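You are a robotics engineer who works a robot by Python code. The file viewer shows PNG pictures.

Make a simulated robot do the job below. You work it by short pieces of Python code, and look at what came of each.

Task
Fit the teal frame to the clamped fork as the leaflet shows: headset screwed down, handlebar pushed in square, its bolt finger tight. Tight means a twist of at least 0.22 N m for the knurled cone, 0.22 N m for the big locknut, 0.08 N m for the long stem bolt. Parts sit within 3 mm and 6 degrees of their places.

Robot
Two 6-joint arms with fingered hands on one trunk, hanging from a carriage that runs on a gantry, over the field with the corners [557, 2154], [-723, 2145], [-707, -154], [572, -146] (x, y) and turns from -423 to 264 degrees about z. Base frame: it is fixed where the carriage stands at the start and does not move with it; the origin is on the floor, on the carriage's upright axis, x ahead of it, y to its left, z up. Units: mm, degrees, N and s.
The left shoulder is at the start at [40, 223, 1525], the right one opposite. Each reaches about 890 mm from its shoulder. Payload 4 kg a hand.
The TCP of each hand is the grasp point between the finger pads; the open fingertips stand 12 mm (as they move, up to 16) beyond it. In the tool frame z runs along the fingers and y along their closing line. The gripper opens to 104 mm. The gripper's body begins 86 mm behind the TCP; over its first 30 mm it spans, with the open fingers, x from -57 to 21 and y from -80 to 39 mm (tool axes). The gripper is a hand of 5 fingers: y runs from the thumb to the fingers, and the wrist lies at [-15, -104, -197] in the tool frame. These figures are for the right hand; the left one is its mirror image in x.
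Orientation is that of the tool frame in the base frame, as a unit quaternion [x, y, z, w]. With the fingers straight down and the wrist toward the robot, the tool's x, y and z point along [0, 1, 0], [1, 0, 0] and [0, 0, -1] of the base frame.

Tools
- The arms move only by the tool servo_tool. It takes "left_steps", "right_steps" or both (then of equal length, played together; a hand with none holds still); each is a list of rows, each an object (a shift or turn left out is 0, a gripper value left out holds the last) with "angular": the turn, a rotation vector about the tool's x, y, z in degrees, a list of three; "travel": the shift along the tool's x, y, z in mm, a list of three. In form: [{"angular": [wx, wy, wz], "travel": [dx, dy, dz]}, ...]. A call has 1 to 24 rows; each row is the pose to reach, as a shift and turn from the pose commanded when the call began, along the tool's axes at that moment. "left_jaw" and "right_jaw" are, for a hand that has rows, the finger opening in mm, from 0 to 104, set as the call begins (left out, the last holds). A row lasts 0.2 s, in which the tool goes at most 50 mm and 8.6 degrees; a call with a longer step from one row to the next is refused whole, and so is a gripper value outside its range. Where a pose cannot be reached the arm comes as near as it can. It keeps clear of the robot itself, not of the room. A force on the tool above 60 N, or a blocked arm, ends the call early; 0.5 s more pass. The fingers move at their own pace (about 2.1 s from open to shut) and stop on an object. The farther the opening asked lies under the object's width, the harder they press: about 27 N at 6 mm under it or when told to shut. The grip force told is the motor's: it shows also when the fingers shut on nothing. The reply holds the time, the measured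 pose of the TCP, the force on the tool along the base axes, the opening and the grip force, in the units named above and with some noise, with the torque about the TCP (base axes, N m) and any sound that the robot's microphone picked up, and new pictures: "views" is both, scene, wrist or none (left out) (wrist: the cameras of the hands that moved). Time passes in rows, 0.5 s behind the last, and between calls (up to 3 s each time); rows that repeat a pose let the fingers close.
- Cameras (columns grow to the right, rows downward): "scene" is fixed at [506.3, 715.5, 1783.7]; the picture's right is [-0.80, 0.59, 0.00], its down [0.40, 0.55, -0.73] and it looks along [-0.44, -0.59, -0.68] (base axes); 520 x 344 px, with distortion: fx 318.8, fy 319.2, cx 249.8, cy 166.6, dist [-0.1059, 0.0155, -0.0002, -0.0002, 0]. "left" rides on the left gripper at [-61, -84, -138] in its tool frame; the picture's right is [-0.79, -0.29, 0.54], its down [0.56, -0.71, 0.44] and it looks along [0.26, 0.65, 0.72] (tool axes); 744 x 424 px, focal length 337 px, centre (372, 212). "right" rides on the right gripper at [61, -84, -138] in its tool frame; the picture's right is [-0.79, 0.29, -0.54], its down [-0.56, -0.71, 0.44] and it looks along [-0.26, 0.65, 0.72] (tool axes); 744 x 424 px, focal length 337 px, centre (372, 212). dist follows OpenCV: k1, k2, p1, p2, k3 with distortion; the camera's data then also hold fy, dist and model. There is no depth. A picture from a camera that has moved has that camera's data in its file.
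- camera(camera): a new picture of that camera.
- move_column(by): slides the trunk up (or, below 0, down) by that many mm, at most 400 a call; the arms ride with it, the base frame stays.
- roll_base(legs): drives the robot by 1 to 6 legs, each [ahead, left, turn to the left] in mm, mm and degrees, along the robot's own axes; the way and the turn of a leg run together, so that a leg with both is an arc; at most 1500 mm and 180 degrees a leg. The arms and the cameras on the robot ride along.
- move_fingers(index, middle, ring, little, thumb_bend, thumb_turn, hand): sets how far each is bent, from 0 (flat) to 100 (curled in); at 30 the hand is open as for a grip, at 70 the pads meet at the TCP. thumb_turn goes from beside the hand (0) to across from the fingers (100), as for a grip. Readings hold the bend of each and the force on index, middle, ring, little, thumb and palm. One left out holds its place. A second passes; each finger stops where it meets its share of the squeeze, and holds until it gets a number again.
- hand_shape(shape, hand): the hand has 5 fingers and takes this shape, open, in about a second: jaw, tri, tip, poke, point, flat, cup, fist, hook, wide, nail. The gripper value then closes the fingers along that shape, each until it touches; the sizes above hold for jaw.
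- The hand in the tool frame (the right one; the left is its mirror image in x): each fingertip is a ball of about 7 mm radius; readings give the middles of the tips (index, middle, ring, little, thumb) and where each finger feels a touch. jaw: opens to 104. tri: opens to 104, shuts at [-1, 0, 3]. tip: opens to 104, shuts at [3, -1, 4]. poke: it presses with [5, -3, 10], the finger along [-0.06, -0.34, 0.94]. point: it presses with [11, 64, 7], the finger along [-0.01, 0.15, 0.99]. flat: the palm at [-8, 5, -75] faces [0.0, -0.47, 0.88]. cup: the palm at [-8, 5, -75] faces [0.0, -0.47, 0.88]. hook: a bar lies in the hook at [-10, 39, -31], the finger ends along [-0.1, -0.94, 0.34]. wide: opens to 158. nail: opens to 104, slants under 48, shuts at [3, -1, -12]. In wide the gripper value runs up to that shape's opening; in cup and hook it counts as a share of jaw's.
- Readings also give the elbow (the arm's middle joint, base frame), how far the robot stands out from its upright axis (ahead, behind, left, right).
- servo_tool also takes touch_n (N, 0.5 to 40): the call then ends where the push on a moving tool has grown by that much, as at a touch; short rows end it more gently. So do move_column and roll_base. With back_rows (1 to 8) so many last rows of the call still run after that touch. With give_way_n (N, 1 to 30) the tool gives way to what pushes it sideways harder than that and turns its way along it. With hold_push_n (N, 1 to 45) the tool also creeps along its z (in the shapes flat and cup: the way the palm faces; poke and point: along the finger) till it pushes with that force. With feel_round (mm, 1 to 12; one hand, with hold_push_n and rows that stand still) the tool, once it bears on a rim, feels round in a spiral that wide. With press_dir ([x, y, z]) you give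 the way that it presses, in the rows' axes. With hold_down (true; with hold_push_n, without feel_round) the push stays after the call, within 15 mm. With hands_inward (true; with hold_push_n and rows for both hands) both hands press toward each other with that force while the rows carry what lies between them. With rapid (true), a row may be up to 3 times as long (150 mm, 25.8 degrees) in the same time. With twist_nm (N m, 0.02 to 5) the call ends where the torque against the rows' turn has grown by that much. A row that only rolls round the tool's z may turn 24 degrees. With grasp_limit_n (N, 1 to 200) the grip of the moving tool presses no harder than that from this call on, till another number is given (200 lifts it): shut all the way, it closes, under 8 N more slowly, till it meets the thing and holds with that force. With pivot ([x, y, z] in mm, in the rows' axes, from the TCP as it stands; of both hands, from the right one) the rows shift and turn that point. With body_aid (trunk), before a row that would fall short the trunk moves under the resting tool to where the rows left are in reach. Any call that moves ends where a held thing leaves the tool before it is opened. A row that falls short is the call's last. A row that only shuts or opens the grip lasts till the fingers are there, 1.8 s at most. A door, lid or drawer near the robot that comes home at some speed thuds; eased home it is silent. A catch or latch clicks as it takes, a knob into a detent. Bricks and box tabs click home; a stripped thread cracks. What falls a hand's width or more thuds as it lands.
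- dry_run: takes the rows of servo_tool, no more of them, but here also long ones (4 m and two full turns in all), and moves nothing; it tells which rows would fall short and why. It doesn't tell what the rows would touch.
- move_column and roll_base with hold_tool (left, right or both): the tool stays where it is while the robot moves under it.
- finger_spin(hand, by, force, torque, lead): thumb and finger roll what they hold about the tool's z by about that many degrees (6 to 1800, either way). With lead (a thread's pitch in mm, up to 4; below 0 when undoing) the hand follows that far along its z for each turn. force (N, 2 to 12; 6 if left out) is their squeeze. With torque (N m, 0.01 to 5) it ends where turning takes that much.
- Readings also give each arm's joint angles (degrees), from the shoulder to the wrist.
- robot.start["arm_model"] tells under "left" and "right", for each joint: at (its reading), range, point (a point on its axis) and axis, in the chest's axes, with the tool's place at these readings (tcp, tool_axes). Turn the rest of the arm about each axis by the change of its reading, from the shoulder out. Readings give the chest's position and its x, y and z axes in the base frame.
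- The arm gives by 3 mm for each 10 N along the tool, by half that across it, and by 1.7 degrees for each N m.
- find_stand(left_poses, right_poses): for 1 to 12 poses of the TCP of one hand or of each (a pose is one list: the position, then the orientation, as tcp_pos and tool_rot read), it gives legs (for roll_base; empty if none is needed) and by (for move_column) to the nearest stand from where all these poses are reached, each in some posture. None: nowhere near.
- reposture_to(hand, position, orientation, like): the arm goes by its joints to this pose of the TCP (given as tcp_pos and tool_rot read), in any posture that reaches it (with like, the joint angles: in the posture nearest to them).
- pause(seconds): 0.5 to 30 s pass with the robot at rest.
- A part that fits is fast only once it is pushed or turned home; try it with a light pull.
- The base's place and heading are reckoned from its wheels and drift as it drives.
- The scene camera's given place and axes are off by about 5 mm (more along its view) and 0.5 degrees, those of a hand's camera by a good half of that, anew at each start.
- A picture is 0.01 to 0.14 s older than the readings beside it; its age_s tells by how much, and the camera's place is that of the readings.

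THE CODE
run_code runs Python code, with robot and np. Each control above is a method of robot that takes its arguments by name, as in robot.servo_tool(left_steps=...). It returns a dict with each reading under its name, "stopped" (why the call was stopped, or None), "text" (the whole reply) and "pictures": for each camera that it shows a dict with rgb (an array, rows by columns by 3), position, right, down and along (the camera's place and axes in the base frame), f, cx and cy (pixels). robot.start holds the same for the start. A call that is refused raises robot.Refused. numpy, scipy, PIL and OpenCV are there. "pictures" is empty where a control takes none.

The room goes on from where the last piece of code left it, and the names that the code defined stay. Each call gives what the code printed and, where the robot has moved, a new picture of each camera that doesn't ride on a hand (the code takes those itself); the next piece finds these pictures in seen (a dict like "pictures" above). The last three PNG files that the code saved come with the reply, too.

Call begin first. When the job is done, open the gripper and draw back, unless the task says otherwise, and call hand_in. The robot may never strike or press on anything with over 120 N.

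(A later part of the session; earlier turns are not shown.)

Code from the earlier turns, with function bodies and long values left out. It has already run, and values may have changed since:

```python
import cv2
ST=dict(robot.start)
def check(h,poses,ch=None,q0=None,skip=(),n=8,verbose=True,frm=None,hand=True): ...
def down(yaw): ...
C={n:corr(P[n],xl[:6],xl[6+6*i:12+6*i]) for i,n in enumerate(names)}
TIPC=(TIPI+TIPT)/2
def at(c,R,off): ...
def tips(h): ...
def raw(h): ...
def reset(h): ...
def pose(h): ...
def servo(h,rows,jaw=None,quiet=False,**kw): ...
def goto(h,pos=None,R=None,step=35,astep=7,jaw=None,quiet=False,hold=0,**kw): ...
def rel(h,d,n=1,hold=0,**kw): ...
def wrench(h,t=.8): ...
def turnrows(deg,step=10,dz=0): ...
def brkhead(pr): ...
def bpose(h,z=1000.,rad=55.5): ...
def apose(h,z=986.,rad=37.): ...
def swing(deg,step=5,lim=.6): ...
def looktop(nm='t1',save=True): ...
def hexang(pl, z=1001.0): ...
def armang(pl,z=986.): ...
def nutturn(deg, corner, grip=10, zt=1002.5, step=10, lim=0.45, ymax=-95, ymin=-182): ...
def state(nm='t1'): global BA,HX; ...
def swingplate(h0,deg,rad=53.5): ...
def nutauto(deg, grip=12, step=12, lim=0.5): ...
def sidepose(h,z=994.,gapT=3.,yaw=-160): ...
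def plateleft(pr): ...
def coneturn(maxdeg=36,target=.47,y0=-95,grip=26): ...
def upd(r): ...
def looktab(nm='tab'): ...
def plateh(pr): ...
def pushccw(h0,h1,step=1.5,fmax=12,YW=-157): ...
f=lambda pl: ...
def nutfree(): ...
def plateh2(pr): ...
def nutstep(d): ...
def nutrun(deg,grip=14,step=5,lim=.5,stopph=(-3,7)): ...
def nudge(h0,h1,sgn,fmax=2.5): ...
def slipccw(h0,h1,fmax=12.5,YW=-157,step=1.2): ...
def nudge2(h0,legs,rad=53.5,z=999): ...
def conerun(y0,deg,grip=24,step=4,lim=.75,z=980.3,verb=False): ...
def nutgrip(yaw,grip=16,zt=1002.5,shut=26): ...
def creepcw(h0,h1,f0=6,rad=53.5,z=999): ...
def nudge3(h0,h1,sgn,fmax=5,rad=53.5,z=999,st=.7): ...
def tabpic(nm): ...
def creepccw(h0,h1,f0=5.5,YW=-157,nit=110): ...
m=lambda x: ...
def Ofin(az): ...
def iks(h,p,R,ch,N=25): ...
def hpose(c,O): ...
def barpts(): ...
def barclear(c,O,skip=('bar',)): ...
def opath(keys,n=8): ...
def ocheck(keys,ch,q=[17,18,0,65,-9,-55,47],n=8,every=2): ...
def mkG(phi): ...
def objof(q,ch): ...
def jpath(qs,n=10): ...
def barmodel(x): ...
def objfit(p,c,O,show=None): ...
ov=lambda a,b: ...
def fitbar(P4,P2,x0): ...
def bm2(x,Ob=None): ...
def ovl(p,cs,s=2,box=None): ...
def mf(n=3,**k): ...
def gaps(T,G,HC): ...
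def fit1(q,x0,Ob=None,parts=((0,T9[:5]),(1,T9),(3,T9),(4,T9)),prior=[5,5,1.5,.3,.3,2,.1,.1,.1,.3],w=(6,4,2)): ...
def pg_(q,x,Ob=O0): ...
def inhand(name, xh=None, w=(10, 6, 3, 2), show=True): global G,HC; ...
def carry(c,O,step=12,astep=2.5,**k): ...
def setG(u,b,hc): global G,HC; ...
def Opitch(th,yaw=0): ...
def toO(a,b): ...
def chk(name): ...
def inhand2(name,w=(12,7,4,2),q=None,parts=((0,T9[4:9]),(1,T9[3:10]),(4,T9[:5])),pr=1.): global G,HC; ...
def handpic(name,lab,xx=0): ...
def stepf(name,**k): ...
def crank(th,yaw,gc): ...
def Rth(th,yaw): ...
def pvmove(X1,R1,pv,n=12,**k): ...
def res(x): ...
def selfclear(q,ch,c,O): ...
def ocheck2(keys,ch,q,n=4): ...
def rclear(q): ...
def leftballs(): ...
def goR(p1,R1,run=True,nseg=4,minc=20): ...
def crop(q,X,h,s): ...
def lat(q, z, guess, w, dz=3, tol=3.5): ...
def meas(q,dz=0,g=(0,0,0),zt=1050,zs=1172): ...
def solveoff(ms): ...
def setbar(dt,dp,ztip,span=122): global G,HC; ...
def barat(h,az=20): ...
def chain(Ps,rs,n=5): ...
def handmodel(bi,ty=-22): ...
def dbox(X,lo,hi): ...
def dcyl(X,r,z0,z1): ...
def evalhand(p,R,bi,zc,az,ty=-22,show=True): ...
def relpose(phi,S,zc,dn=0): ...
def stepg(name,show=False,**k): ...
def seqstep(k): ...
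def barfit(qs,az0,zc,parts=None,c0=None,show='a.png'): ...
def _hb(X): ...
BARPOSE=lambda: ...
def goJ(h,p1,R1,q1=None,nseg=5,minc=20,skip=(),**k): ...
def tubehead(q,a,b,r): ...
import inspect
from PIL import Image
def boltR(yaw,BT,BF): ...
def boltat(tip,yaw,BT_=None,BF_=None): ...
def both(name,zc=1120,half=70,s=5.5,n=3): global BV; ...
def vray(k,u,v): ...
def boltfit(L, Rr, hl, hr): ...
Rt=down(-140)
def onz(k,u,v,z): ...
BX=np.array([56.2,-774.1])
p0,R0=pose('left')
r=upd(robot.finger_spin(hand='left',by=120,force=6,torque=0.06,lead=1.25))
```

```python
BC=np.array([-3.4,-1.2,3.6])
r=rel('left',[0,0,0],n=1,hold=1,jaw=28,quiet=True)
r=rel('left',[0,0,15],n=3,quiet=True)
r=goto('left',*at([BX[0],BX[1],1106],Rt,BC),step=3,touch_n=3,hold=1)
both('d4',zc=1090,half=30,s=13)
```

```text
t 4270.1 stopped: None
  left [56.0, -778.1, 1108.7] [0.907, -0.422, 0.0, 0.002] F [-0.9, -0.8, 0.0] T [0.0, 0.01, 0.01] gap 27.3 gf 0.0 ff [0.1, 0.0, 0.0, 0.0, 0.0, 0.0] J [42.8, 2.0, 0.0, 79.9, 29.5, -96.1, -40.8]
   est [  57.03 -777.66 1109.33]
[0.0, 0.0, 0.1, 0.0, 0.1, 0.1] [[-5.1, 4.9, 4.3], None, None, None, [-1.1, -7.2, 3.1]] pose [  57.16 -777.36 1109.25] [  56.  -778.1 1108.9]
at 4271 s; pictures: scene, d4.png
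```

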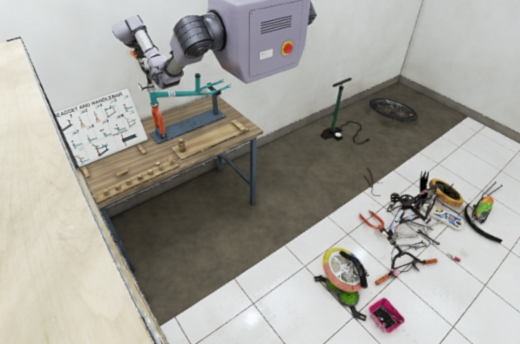

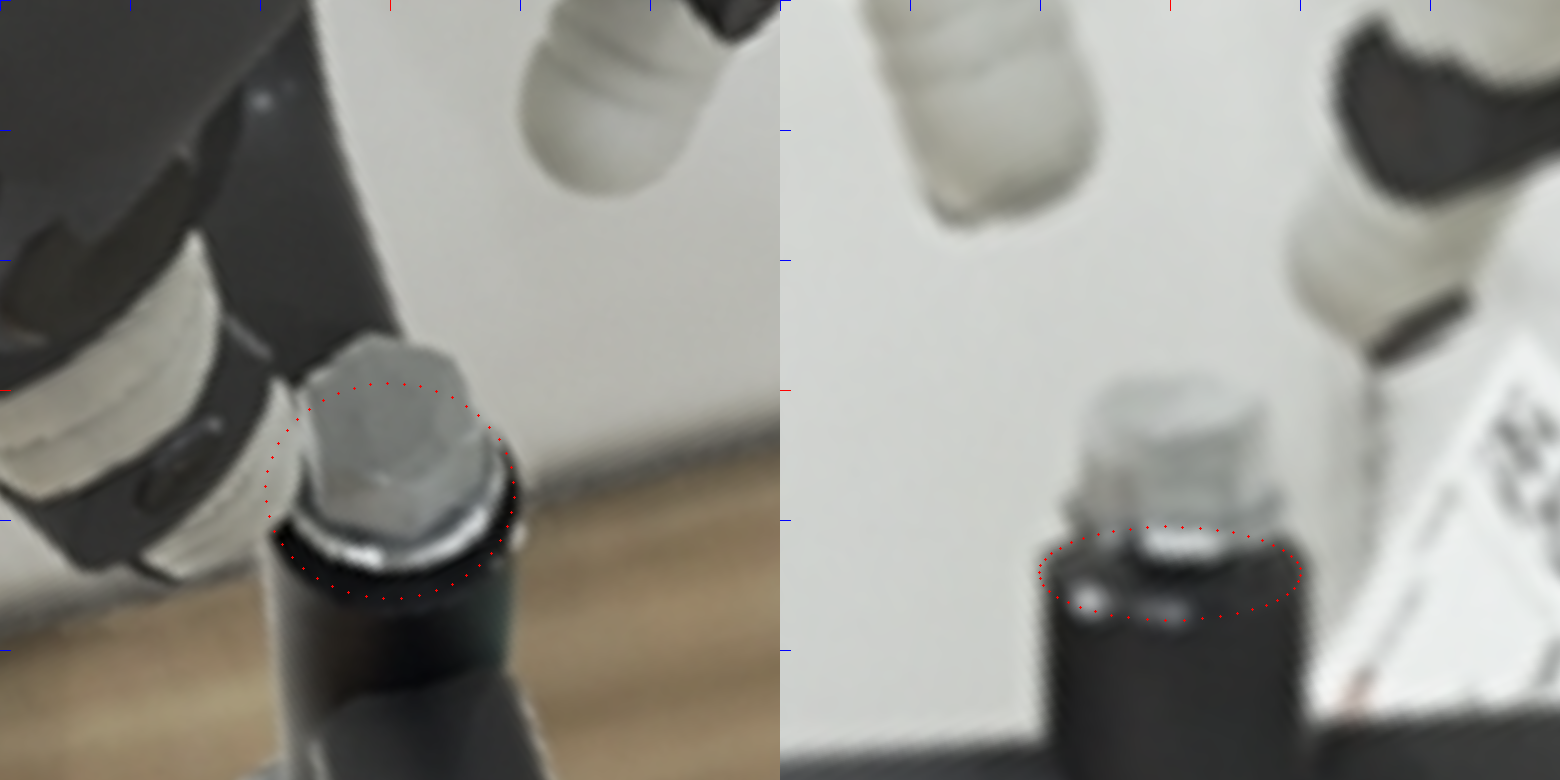

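```python
def hexaz(px,z):
    V6=np.array([onz(0,u,v,z) for u,v in px]);c=V6.mean(0)
    an=np.degrees(np.arctan2(*(V6-c)[:,1::-1].T))
    vert=np.degrees(np.angle(np.exp(6j*np.radians(an)).mean()))/6
    y=vert+30+13   # tool yaw that puts the pinch (yaw-13) on a flat normal
    y=(y+160)%60-160
    print('centre',c.round(1),(an%60).round(0),'vertex az',round(vert,1),'tool yaw',round(y,1),round(y+60,1));return y
y0=hexaz([(368,333),(455,352),(478,428),(402,480),(318,455),(300,385)],1088.3)
def yawof():
    p0,R0=pose('left');y=np.degrees(np.arctan2(R0[1,1],R0[0,1]));return y-360 if y>0 else y
def bstroke(zc,yaw0,deg=60,grip=6,tw=.07,opn=26,shut=5,step=7.5,pitch=1.25,show=True):
    r=rel('left',[0,0,0],n=1,hold=1,jaw=opn,quiet=True)
    back=yaw0-yawof()
    if abs(back)>1: r=servo('left',turnrows(-back,15),pivot=BC.tolist(),quiet=True)
    r=goto('left',*at([BX[0],BX[1],zc],down(yaw0),BC),quiet=True,hold=1,step=4)
    r=rel('left',[0,0,0],n=1,hold=3,jaw=shut,grasp_limit_n=grip,quiet=True)
    F1=np.array(r['left_mean force']);g=r['left_finger_gap'];t1=r.get('left_touch');ff=r['left_finger forces']
    r=servo('left',turnrows(deg,step,dz=pitch*deg/360),pivot=BC.tolist(),twist_nm=tw,quiet=True)
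    p0,R0=pose('left')
    if show: print('gap',g,'F',F1,t1 and (t1[0],t1[4]),ff[0],ff[4],'-> turned',round(yaw0-yawof()),'c',(p0+R0@BC).round(1),'F',r['left_ft_force'],'T',r['left_wrist_torque'],'gap',r['left_finger_gap'],r['left_finger forces'][0],r.get('left_touch') and (r['left_touch'][0],r['left_touch'][4]),'STOP' if r['stopped'] else '')
    return r
for yw in (y0+60 if y0+60<-100 else y0,):
    print(yw);check('left',[at([BX[0],BX[1],1085],down(y_),BC) for y_ in (yw,yw-30,yw-60)],skip=('bolt',))
```

```text
centre [  56.6 -773.9 1088.3] [27. 27. 28. 24. 26. 30.] vertex az 27.1 tool yaw -109.9 -49.9
-109.94613849077086
check left err 0.0 margin 12 dq 15 clear (4, 'hb', 'f4') q [  52.    4.    0.   60.   40. -103.  -70.]
at 4271 s; pictures: none, as the robot has not moved
```

```python
BX=np.array([56.4,-774.0]);ZC=1085.3
r=servo('left',turnrows(-30,10),pivot=BC.tolist(),quiet=True)
r=goto('left',*at([BX[0],BX[1],ZC+3],down(-110),BC),step=3,touch_n=3,quiet=True)
for k in range(2):
    r=bstroke(ZC,-110);ZC-=.2
    if r['stopped']: break
both('d5',zc=1090,half=30,s=13)
```

```text
gap 8.6 F [-0.35 -0.12  0.23] ([-5.4, 5.3, 3.8], [-0.7, -8.2, 2.5]) 6.2 5.6 -> turned 60 c [  56.4 -773.1 1085.2] F [0.2, 1.3, 0.2] T [0.01, -0.04, 0.02] gap 8.6 6.1 ([-4.9, 5.3, 3.6], [-1.0, -8.3, 3.6]) 
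gap 10.1 F [-0.16 -0.09  0.48] ([-4.7, 6.6, 5.0], [-0.9, -8.1, 2.5]) 5.5 4.6 -> turned 60 c [  55.9 -774.  1085. ] F [0.9, 1.3, 0.0] T [0.01, 0.01, -0.01] gap 9.6 4.8 ([-5.1, 4.7, 5.3], [0.2, -7.9, 3.4]) 
[4.8, 0.0, 0.1, 0.0, 6.1, 0.0] [[-5.8, 4.7, 4.9], None, None, None, [-1.2, -7.7, 3.3]] pose [  55.25 -777.48 1088.82] [  54.6 -777.8 1089. ]
at 4286 s; pictures: scene, d5.png
```

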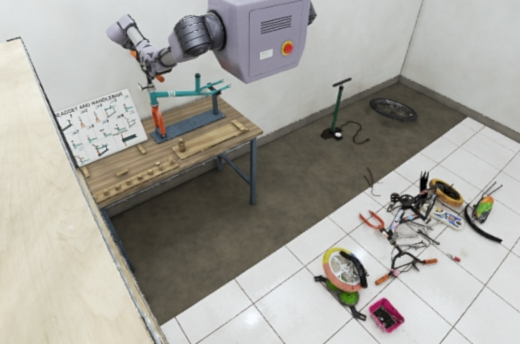

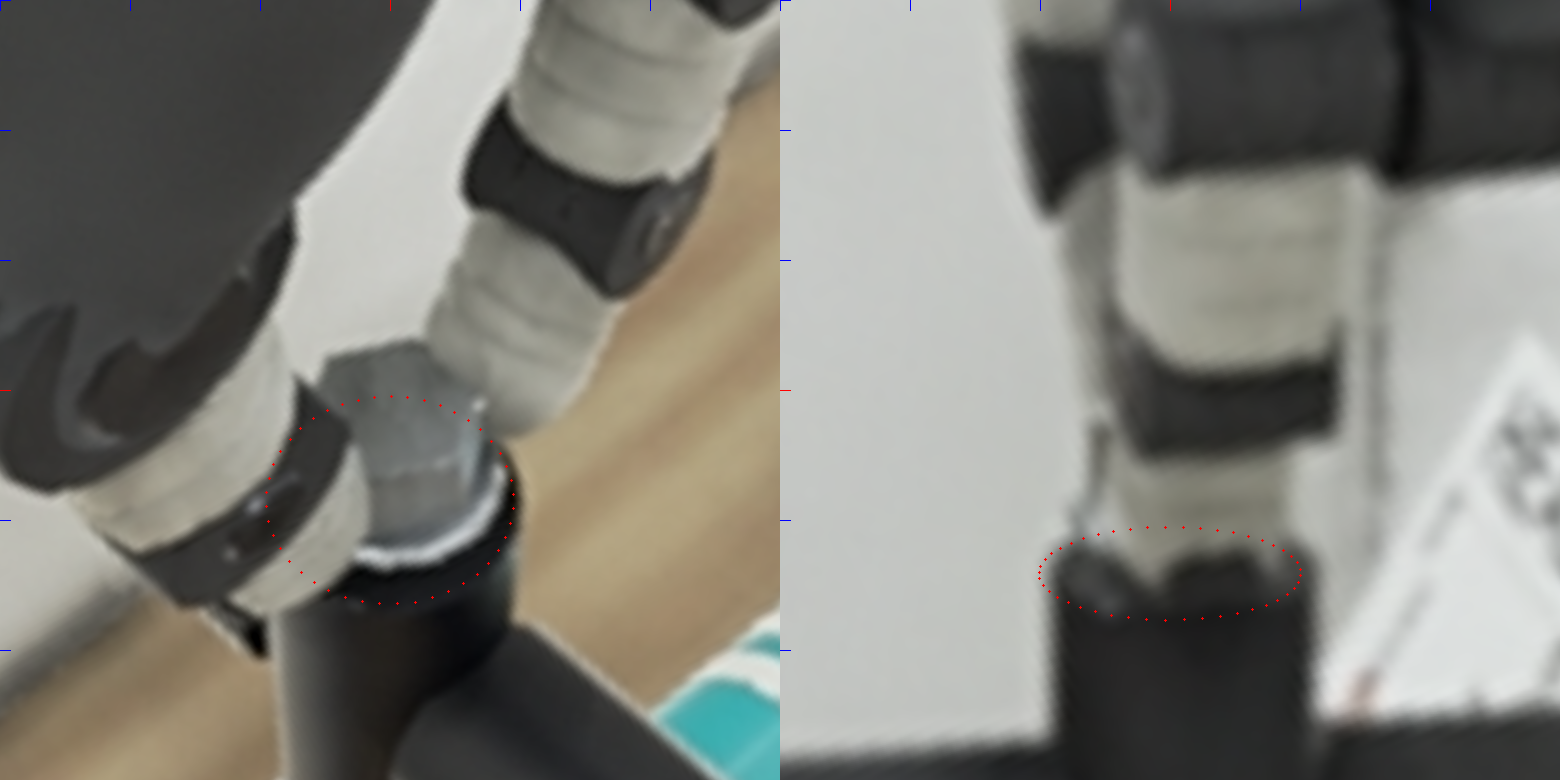

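```python
def blook(name):
    r=rel('left',[0,0,0],n=1,hold=1,jaw=26,quiet=True)
    back=-110-yawof()
    if abs(back)>1: r=servo('left',turnrows(-back,15),pivot=BC.tolist(),quiet=True)
    r=goto('left',*at([BX[0],BX[1],ZC],down(-110),BC),quiet=True,hold=1,step=4)
    both(name,zc=1090,half=30,s=13)
for k in range(5):
    r=bstroke(ZC,-110);ZC-=.2
    if r['stopped']: break
blook('d6')
```

```text
gap 8.8 F [0.03 0.46 0.48] ([-4.7, 5.9, 5.2], [0.1, -7.0, 2.8]) 5.9 5.8 -> turned 60 c [  56.6 -774.2 1084.7] F [-2.0, 1.4, -0.5] T [0.01, 0.0, -0.01] gap 8.8 5.7 ([-5.7, 4.9, 5.2], [0.2, -8.0, 3.3]) 
gap 9.9 F [-0.06  0.54  0.29] ([-5.5, 5.7, 5.3], [-1.2, -7.3, 2.8]) 2.7 2.8 -> turned 60 c [  56.2 -773.8 1084.3] F [2.2, 1.0, 2.2] T [0.01, -0.01, 0.03] gap 9.6 2.2 ([-5.8, 5.1, 5.5], [-1.7, -8.0, 4.0]) 
gap 12.4 F [ 0.19  0.74 -0.08] ([-6.4, 6.7, 4.8], [0.4, -7.4, 4.0]) 4.7 5.6 -> turned 60 c [  56.3 -772.9 1084.2] F [0.1, 0.6, -0.5] T [0.0, -0.03, 0.03] gap 12.8 4.6 ([-7.1, 5.1, 3.6], [-0.2, -7.4, 3.1]) 
gap 11.1 F [ 0.32  0.49 -0.13] ([-5.5, 3.7, 4.4], [0.2, -8.3, 2.8]) 4.5 5.6 -> turned 60 c [  56.7 -774.5 1084.3] F [0.1, 1.9, 0.7] T [-0.01, 0.01, -0.01] gap 11.0 5.4 ([-6.9, 4.7, 3.7], [-1.6, -8.5, 3.0]) 
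gap 14.1 F [0.92 0.71 0.16] ([-6.0, 4.6, 2.6], [-0.4, -7.1, 3.3]) 3.1 5.3 -> turned 60 c [  56.8 -774.3 1084. ] F [2.0, 1.0, 0.0] T [-0.02, -0.02, 0.0] gap 14.0 3.4 ([-5.9, 5.2, 3.1], [-1.2, -6.6, 1.4]) 
[0.1, 0.1, 0.0, 0.0, 0.0, 0.1] [[-5.9, 5.2, 3.1], None, None, None, [-1.2, -6.6, 1.4]] pose [  59.34 -776.83 1087.5 ] [  58.9 -778.2 1087.5]
at 4328 s; pictures: scene, d6.png
```

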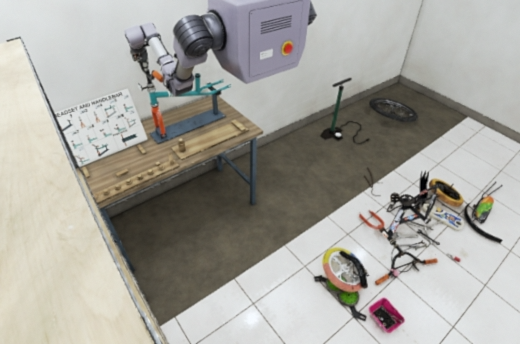

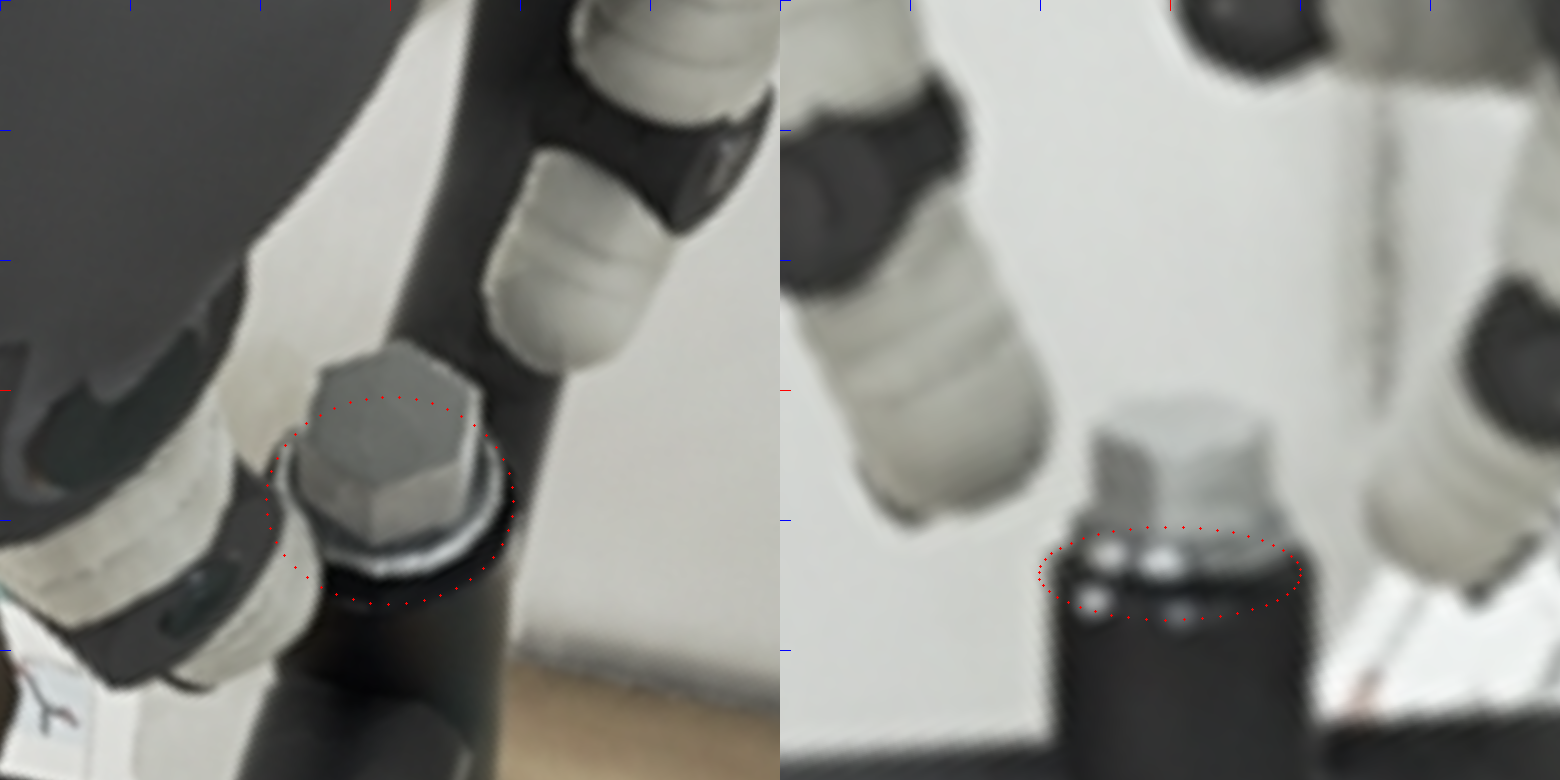

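```python
def bstroke(zc,yaw0,deg=60,grip=7,tw=.06,opn=24,shut=5,step=6,pitch=1.15,show=True,hold=5):
    r=rel('left',[0,0,0],n=1,hold=1,jaw=opn,quiet=True)
    back=yaw0-yawof()
    if abs(back)>1: r=servo('left',turnrows(-back,15),pivot=BC.tolist(),quiet=True)
    r=goto('left',*at([BX[0],BX[1],zc],down(yaw0),BC),quiet=True,hold=1,step=4)
    r=rel('left',[0,0,0],n=1,hold=hold,jaw=shut,grasp_limit_n=grip,quiet=True)
    F1=np.array(r['left_mean force']);g=r['left_finger_gap'];t1=r.get('left_touch');ff=r['left_finger forces']
    r=servo('left',turnrows(deg,step,dz=pitch*deg/360),pivot=BC.tolist(),twist_nm=tw,quiet=True)
    p0,R0=pose('left')
    if show: print('gap',g,'F',F1,t1 and (t1[0],t1[4]),ff[0],ff[4],'-> turned',round(yaw0-yawof()),'c',(p0+R0@BC).round(1),'F',r['left_ft_force'],'T',r['left_wrist_torque'],'gap',r['left_finger_gap'],r['left_finger forces'][0],r.get('left_touch') and (r['left_touch'][0],r['left_touch'][4]),'STOP' if r['stopped'] else '')
    return r
ZC=1084.2
for k in range(6):
    r=bstroke(ZC,-110,tw=.07);ZC-=.18
    if r['stopped']: break
blook('d7')
```

```text
gap 8.1 F [-0.16  0.56  0.57] ([-5.7, 4.8, 4.2], [0.2, -7.8, 2.9]) 6.3 6.7 -> turned 60 c [  56.2 -774.3 1083.7] F [0.3, 2.7, 1.4] T [0.03, 0.02, 0.04] gap 8.0 6.9 ([-6.0, 5.8, 5.4], [-1.1, -7.8, 2.9]) 
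gap 12.9 F [0.1  0.85 0.02] ([-6.2, 5.1, 3.7], [-0.3, -7.8, 3.3]) 4.8 6.3 -> turned 60 c [  56.4 -774.4 1083.6] F [3.8, -1.7, 0.4] T [0.0, -0.01, 0.0] gap 13.0 4.0 ([-6.5, 4.8, 2.6], [0.5, -7.8, 2.4]) 
gap 10.7 F [0.01 0.25 0.06] ([-5.7, 5.9, 3.5], [-0.4, -5.9, 3.3]) 5.7 5.4 -> turned 60 c [  56.4 -773.8 1083.5] F [2.1, -2.0, 1.0] T [-0.01, 0.0, 0.02] gap 8.8 4.8 ([-4.7, 5.0, 4.9], [-1.0, -6.3, 2.8]) 
gap 11.0 F [0.1  0.42 0.15] ([-5.0, 5.5, 3.7], [-1.4, -7.0, 2.8]) 5.2 5.2 -> turned 60 c [  56.5 -773.6 1083.2] F [-0.5, 2.1, 0.8] T [-0.01, -0.01, 0.0] gap 10.2 5.7 ([-5.0, 5.4, 3.7], [-0.9, -6.6, 2.5]) 
gap 9.5 F [-0.44 -0.19  0.17] ([-5.5, 4.8, 4.4], [-0.7, -7.2, 2.7]) 6.6 5.6 -> turned 60 c [  56.1 -773.8 1083.1] F [-0.5, 0.6, 0.9] T [0.04, 0.01, 0.01] gap 8.7 7.2 ([-5.6, 5.5, 3.5], [-0.4, -7.5, 3.8]) 
gap 11.4 F [0.12 0.26 0.04] ([-5.0, 5.8, 4.2], [-1.2, -6.3, 3.2]) 4.5 4.9 -> turned 60 c [  56.9 -774.2 1083.1] F [0.1, -2.6, -0.4] T [-0.01, -0.02, 0.0] gap 10.6 5.3 ([-6.1, 6.2, 4.2], [0.4, -6.5, 3.1]) 
[0.1, 0.0, 0.0, 0.0, 0.0, 0.1] [[-6.1, 6.2, 4.2], None, None, None, [0.4, -6.5, 3.1]] pose [  59.17 -776.23 1086.91] [  59.  -776.5 1087.2]
at 4379 s; pictures: scene, d7.png
```

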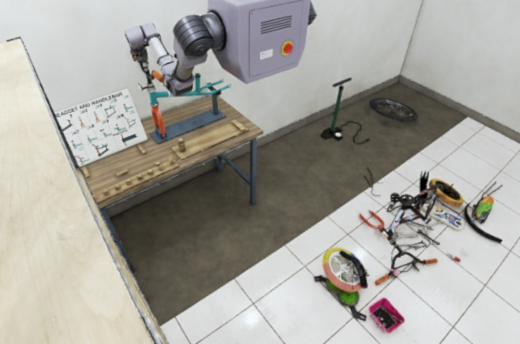

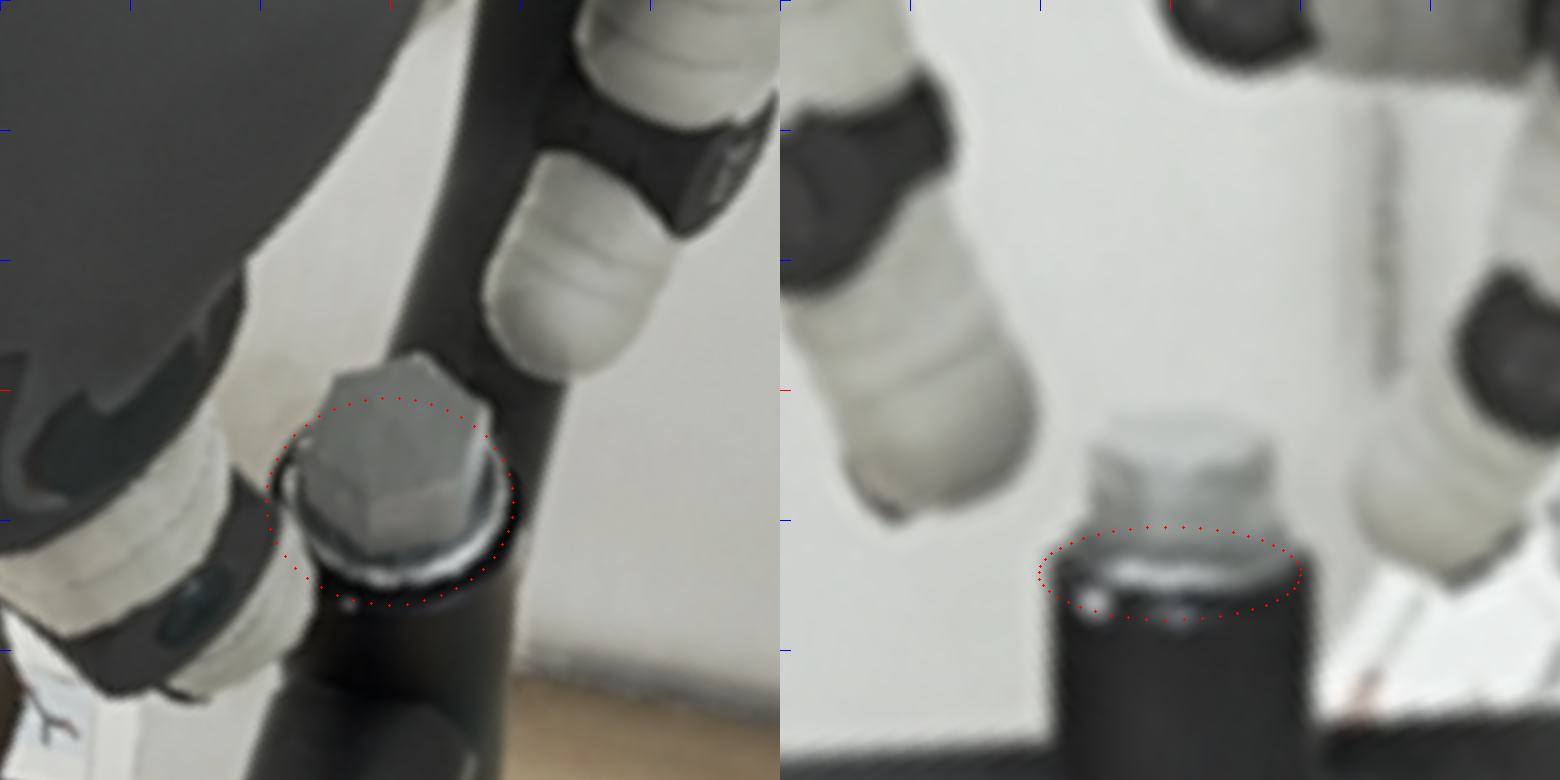

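```python
for k in range(6):
    r=bstroke(ZC,-110,tw=.06,grip=8);ZC-=.2
    print('   hold T',wrench('left',.6)[1], ST['left_wrist_torque'])
    if r['stopped']: break
both('d8',zc=1090,half=30,s=13)
```

```text
gap 12.9 F [-0.12  0.25  0.38] ([-5.6, 5.2, 3.0], [-0.9, -6.6, 1.8]) 5.9 6.2 -> turned 60 c [  56.4 -774.  1083. ] F [-2.1, 0.8, 3.4] T [-0.01, 0.04, 0.03] gap 12.9 8.1 ([-5.2, 6.0, 4.2], [-1.2, -6.9, 1.5]) 
   hold T [-0.01  0.01  0.02] [-0.01, 0.01, 0.02]
gap 7.6 F [-0.3  -0.21  0.7 ] ([-5.1, 6.4, 5.7], [-0.6, -7.5, 2.8]) 7.8 6.8 -> turned 60 c [  56.5 -774.  1082.5] F [0.0, -2.3, 2.0] T [0.01, 0.06, 0.04] gap 7.3 9.0 ([-5.3, 5.5, 6.0], [-1.3, -7.3, 2.8]) 
   hold T [-0.03  0.07  0.01] [-0.03, 0.07, 0.01]
gap 10.3 F [-0.12  0.35  0.17] ([-4.9, 5.8, 3.9], [-0.6, -6.8, 2.4]) 6.1 6.8 -> turned 60 c [  56.8 -773.8 1082.3] F [0.8, -0.4, 2.4] T [-0.04, 0.0, 0.04] gap 10.0 7.2 ([-4.4, 5.7, 4.2], [-1.1, -7.3, 3.3]) 
   hold T [-0.01  0.   -0.02] [-0.01, 0.0, -0.02]
gap 11.7 F [0.06 0.94 0.18] ([-5.1, 5.2, 3.7], [-0.7, -7.2, 2.6]) 4.2 5.4 -> turned 60 c [  57.  -773.4 1081.8] F [1.6, 1.3, -0.1] T [-0.01, -0.01, -0.01] gap 11.0 5.0 ([-4.1, 5.2, 4.0], [-0.1, -6.9, 3.1]) 
   hold T [0.04 0.02 0.01] [0.04, 0.02, 0.01]
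t 4419.8 stopped: stopped in row 5 (left hand): the torque grew by the amount asked; the commanded pose is now the measured one
  left [57.4, -778.7, 1085.5] [0.922, -0.387, 0.002, -0.002] F [0.6, 0.6, 0.1] T [0.01, 0.03, 0.08] gap 8.0 gf 8.3 ff [8.9, 0.1, 0.0, 0.0, 8.3, 0.1] J [40.3, 1.3, 0.0, 79.8, 26.4, -92.3, -38.6]
   est [  57.4 -778.7 1085.5]
   >> ['stopped in row 5 (left hand): the torque grew by the amount asked; the commanded pose is now the measured one']
gap 6.8 F [-0.59 -0.03  0.51] ([-5.4, 6.1, 5.4], [-0.8, -7.8, 4.5]) 8.3 7.7 -> turned 26 c [  55.9 -775.4 1081.9] F [0.6, 0.6, 0.1] T [0.01, 0.03, 0.08] gap 8.0 8.9 ([-6.2, 5.3, 4.9], [-0.1, -8.0, 3.2]) STOP
   hold T [-0.03  0.    0.09] [-0.03, 0.0, 0.09]
[8.9, 0.1, 0.0, 0.1, 8.3, 0.0] [[-5.9, 6.0, 5.3], None, None, None, [0.1, -8.4, 2.4]] pose [  58.34 -777.47 1085.63] [  57.4 -778.6 1085.5]
at 4421 s; pictures: scene, d8.png
```

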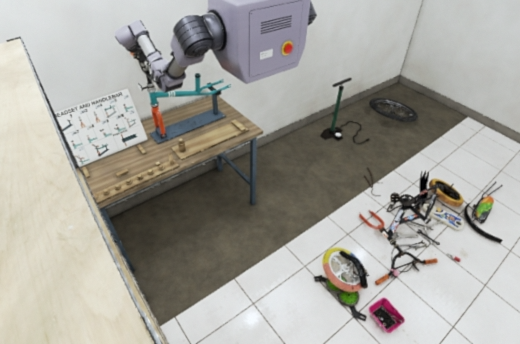

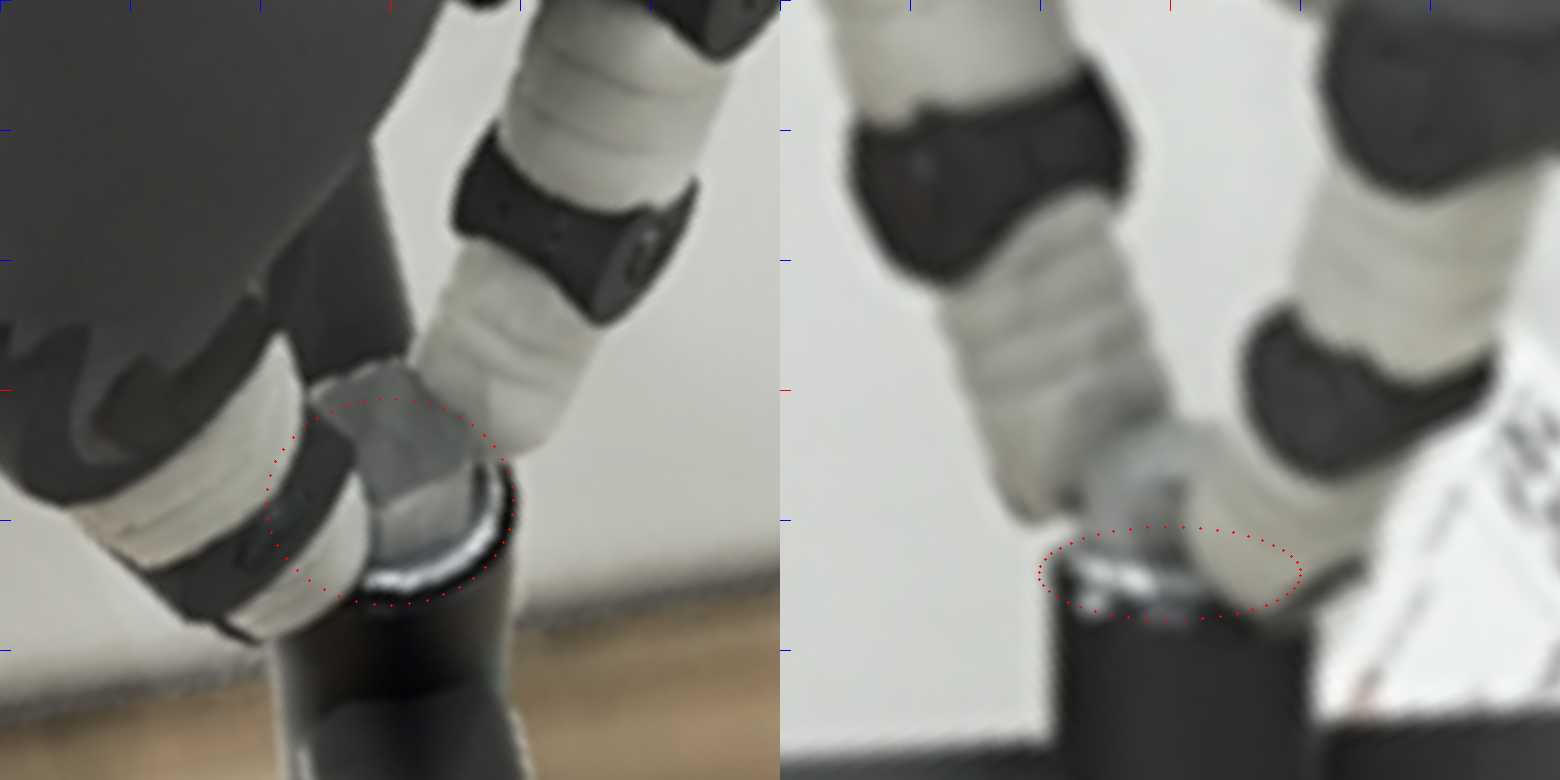

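```python
def tq(n=8):
    Ts=[];Fs=[]
    for i in range(n):
        F,T=wrench('left',.5);Ts.append(T);Fs.append(F)
    F=np.mean(Fs,0);T=np.mean(Ts,0);p0,R0=pose('left')
    ax=np.array([BX[0],BX[1],p0[2]])
    return T[2]+np.cross((p0-ax)/1000,F)[2],np.std(Ts,0)[2]/np.sqrt(n),F.round(1)
print(tq(10))
r=rel('left',[0,0,0],n=1,hold=2,jaw=24,quiet=True)
print('open',tq(10))
r=goto('left',*at([BX[0],BX[1],1090],down(-125),BC),quiet=True,hold=1,step=3,astep=4)
both('d9',zc=1090,half=30,s=13)
```

```text
(np.float64(0.034356313618819447), np.float64(0.019606121493043947), array([ 0.7, -2.2,  0.1]))
open (np.float64(-0.003925844861609709), np.float64(0.004289522117905443), array([ 0.1, -0.1,  0.1]))
[0.0, 0.1, 0.0, 0.0, 0.0, 0.0] [[-6.4, 4.3, 4.1], None, None, None, [-2.0, -6.5, 2.3]] pose [  59.09 -776.43 1094.2 ] [  58.9 -776.7 1094.2]
at 4435 s; pictures: scene, d9.png
```

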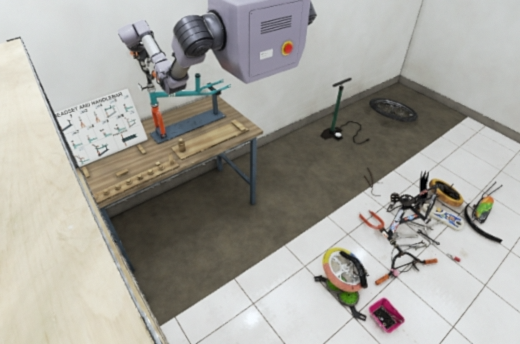

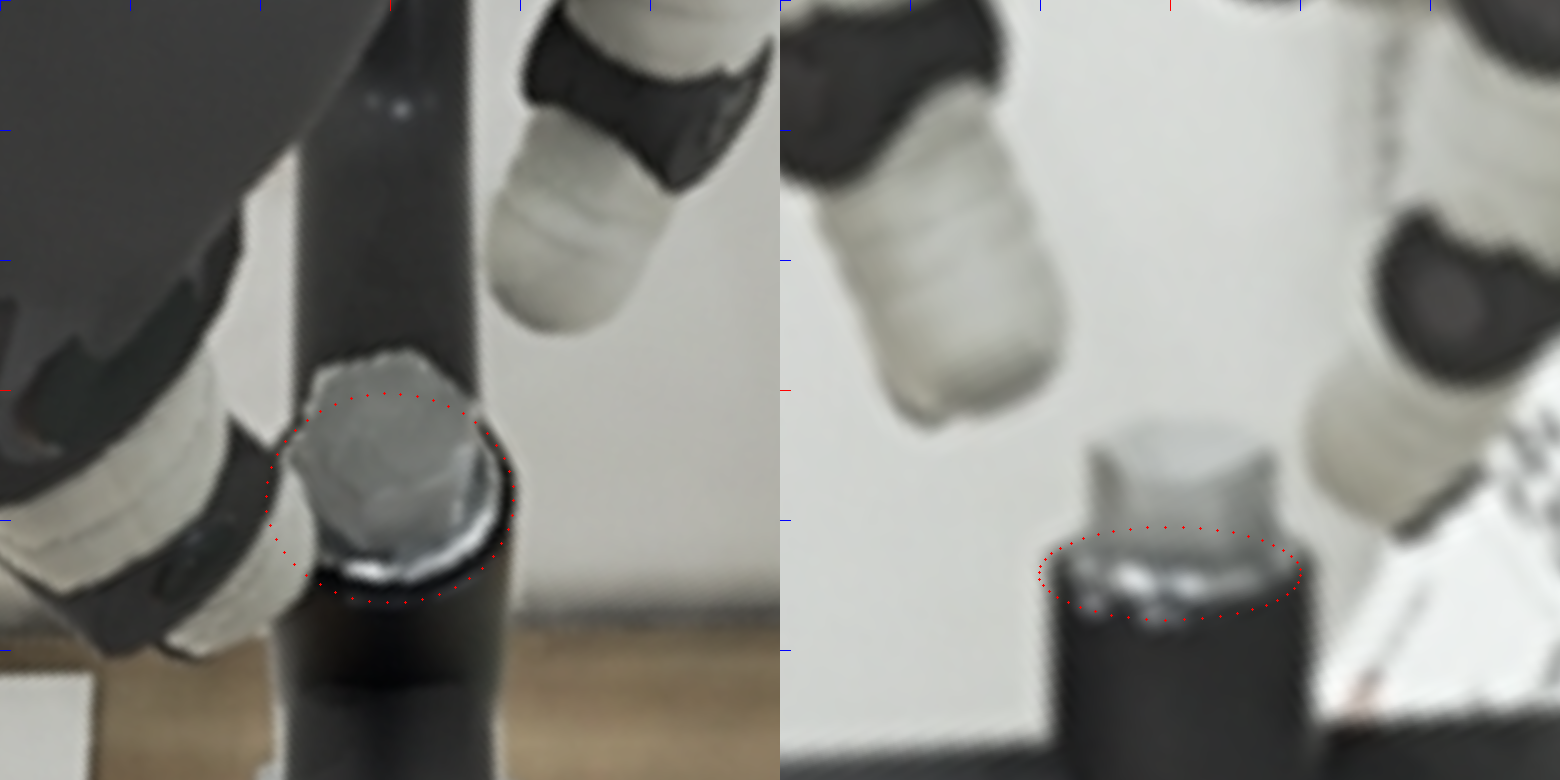

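```python
y0=hexaz([(405,350),(478,410),(462,478),(370,500),(292,450),(320,372)],1085)
ZC=1082.6
r=goto('left',*at([BX[0],BX[1],ZC],down(y0),BC),quiet=True,hold=1,step=2,astep=3,touch_n=4)
r=rel('left',[0,0,0],n=1,hold=6,jaw=5,grasp_limit_n=13)
print(r.get('left_touch'))
for i in range(5):
    F,T=wrench('left',.5);print(F,T,ST['left_finger forces'],ST['left_finger_gap'])
both('d10',zc=1090,half=30,s=13)
```

```text
centre [  56.5 -774.2 1085. ] [19. 11. 19. 18. 16. 15.] vertex az 16.4 tool yaw -120.6 -60.6
t 4438.2 stopped: None
  left [59.1, -777.5, 1084.9] [0.964, -0.265, -0.001, -0.001] F [-0.6, -1.2, 1.7] T [0.0, 0.06, 0.05] gap 7.9 gf 13.2 ff [13.4, 0.0, 0.0, 0.0, 11.3, 0.1] J [37.1, -1.5, 0.0, 84.1, 16.6, -88.5, -25.9]
   est [  58.32 -776.8  1085.98]
[[-5.4, 4.5, 5.1], None, None, None, [-1.2, -8.6, 3.2]]
[-0.95  0.14  1.41] [-0.03  0.03  0.05] [13.6, 0.0, 0.0, 0.1, 11.4, 0.0] 7.7
[-1.11  0.21  1.74] [-0.02  0.01  0.02] [13.4, 0.1, 0.1, 0.1, 11.0, 0.0] 7.8
[-1.11  0.13  1.42] [0.   0.04 0.03] [13.5, 0.0, 0.0, 0.0, 11.0, 0.0] 7.8
[-1.43 -0.18  1.66] [-0.07  0.06  0.04] [13.3, 0.0, 0.0, 0.1, 11.0, 0.0] 7.8
[-0.95  0.14  1.63] [-0.03  0.01  0.02] [13.4, 0.0, 0.0, 0.1, 10.9, 0.1] 7.8
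[13.4, 0.1, 0.0, 0.0, 10.9, 0.1] [[-4.7, 4.8, 4.6], None, None, None, [-0.8, -8.2, 3.1]] pose [  58.38 -776.96 1086.1 ] [  59.1 -777.5 1084.9]
at 4441 s; pictures: scene, d10.png
```

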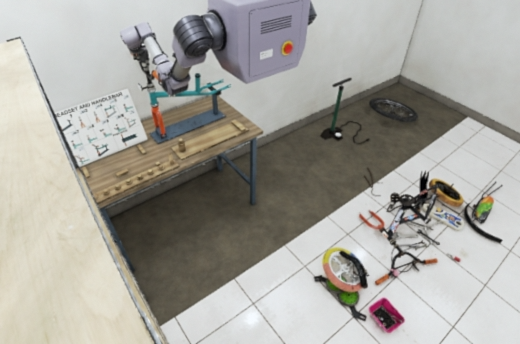

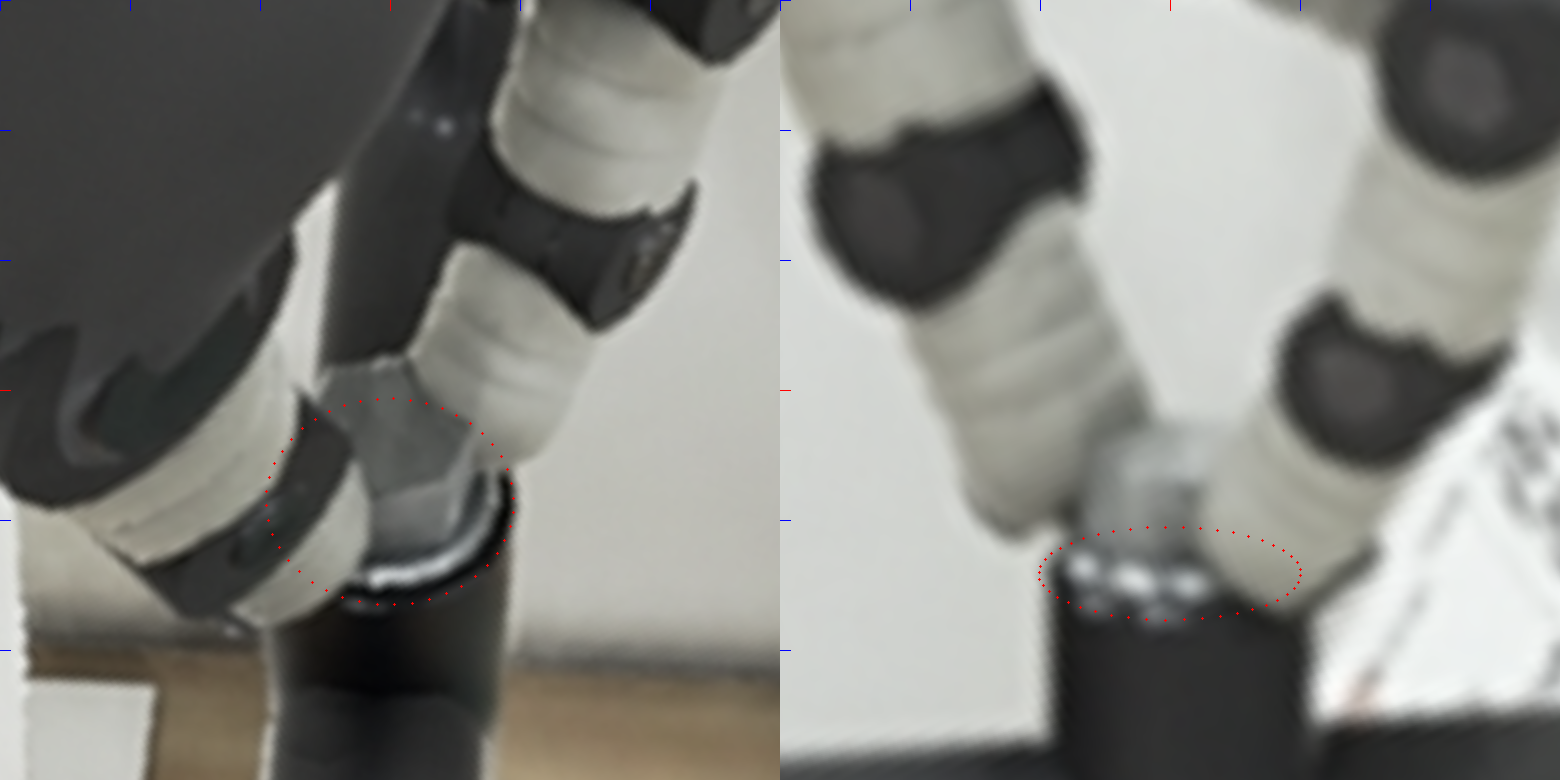

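```python
r=rel('left',[0,0,0],n=1,hold=2,jaw=20,quiet=True)
r=rel('left',[0,0,4],n=2,hold=0,quiet=True)
r=goto('left',*at([BX[0],BX[1],1083.4],down(y0),BC),quiet=True,hold=1,step=1.5)
print(raw('left')[0])
r=rel('left',[0,0,0],n=1,hold=6,jaw=5,grasp_limit_n=13)
print(r.get('left_touch'))
print(tq(4))
log=[]
for k in range(8):
    r=servo('left',turnrows(3,1.5),pivot=BC.tolist(),quiet=True)
    t1=r['left_wrist_torque'][2]
    t,e,F=tq(3);log.append(t)
    print(round(yawof(),1),t1,round(t,3),round(e,3),F,ST['left_finger forces'][0],ST['left_finger forces'][4],ST['left_finger_gap'],ST.get('left_touch')[0],ST.get('left_touch')[4])
    if t>.13 or r['stopped']: break
both('d11',zc=1090,half=30,s=13)
```

```text
[  58.  -775.9 1086.8]
t 4446.4 stopped: None
  left [58.4, -775.4, 1085.7] [0.964, -0.266, 0.0, -0.002] F [0.4, 0.5, 0.2] T [-0.02, 0.04, 0.03] gap 11.8 gf 12.6 ff [10.9, 0.0, 0.0, 0.1, 11.1, 0.0] J [36.9, -1.5, 0.0, 84.5, 16.6, -88.8, -25.8]
   est [  58.58 -776.61 1086.96]
[[-5.2, 6.5, 3.9], None, None, None, [-1.0, -7.2, 2.5]]
(np.float64(0.030612308033083263), np.float64(0.008660254037844387), array([-0.1,  0.4, -0. ]))
-123.7 0.02 0.054 0.005 [-0.3  2.2 -1.2] 9.9 11.2 11.8 [-5.0, 4.8, 2.6] [-0.8, -6.7, 1.9]
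-126.7 0.07 0.062 0.01 [ 0.2  2.5 -2.4] 9.4 11.4 11.8 [-6.5, 5.7, 3.3] [-0.6, -7.4, 2.2]
-129.7 0.1 0.08 0.003 [ 1.4  1.6 -0. ] 9.7 12.0 11.8 [-6.7, 5.0, 3.2] [-0.9, -5.9, 1.9]
-132.7 0.09 0.108 0.009 [1.9 1.8 0.1] 9.2 12.1 10.2 [-6.4, 5.3, 2.9] [-0.2, -8.1, 3.4]
-135.7 0.13 0.116 0.008 [0.7 3.1 0.1] 10.0 12.5 11.0 [-6.0, 4.9, 3.1] [0.0, -7.6, 1.5]
-138.6 0.11 0.112 0.003 [ 0.2  3.2 -0.5] 10.4 12.4 11.0 [-6.6, 4.3, 4.0] [0.0, -8.0, 2.0]
-141.6 0.13 0.11 0.012 [-0.5  1.5 -1.2] 10.8 11.0 11.0 [-5.6, 5.8, 4.1] [0.2, -6.9, 2.9]
-144.6 0.1 0.121 0.007 [1.6 1.9 0.1] 10.5 12.7 11.1 [-6.7, 5.8, 3.4] [-0.4, -7.4, 2.2]
[10.6, 0.1, 0.0, 0.0, 12.7, 0.1] [[-6.7, 6.4, 3.9], None, None, None, [-0.2, -7.5, 1.4]] pose [  57.99 -777.61 1086.92] [  58.2 -776.3 1086.7]
at 4467 s; pictures: scene, d11.png
```

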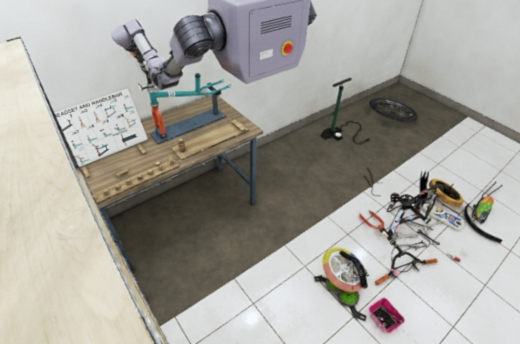

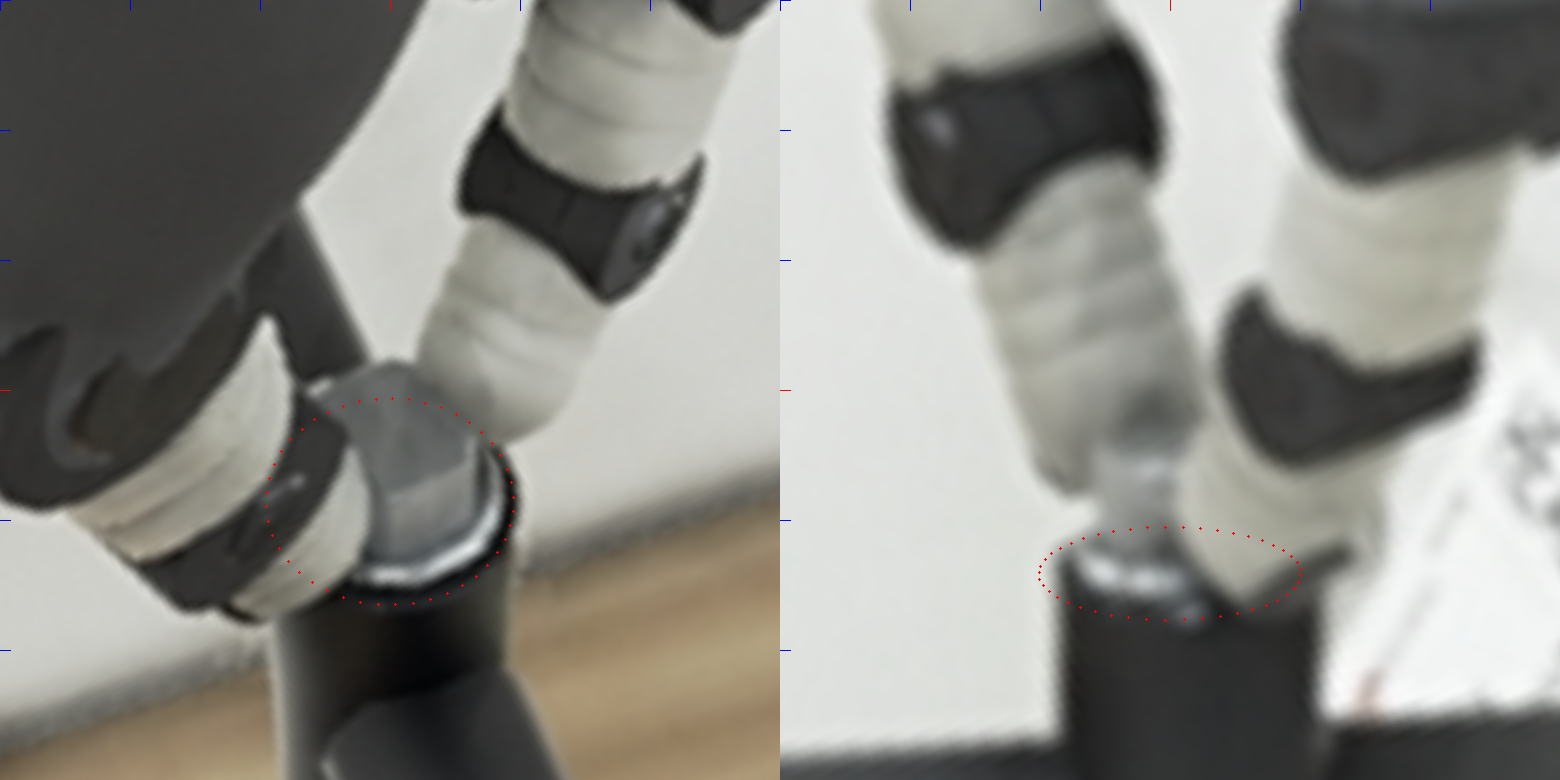

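```python
a=C['c2r']['rgb'].astype(float);b=C['d11r']['rgb'].astype(float);c=C['d7r']['rgb'].astype(float)
ov=np.dstack([a.mean(2),b.mean(2),b.mean(2)]).clip(0,255).astype(np.uint8)
Image.fromarray(cv2.resize(ov[40:424,0:420],None,fx=3.5,fy=3.5,interpolation=cv2.INTER_CUBIC)).save('ov.png')
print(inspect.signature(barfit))
```

```text
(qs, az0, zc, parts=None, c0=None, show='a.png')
at 4467 s; pictures: ov.png
```

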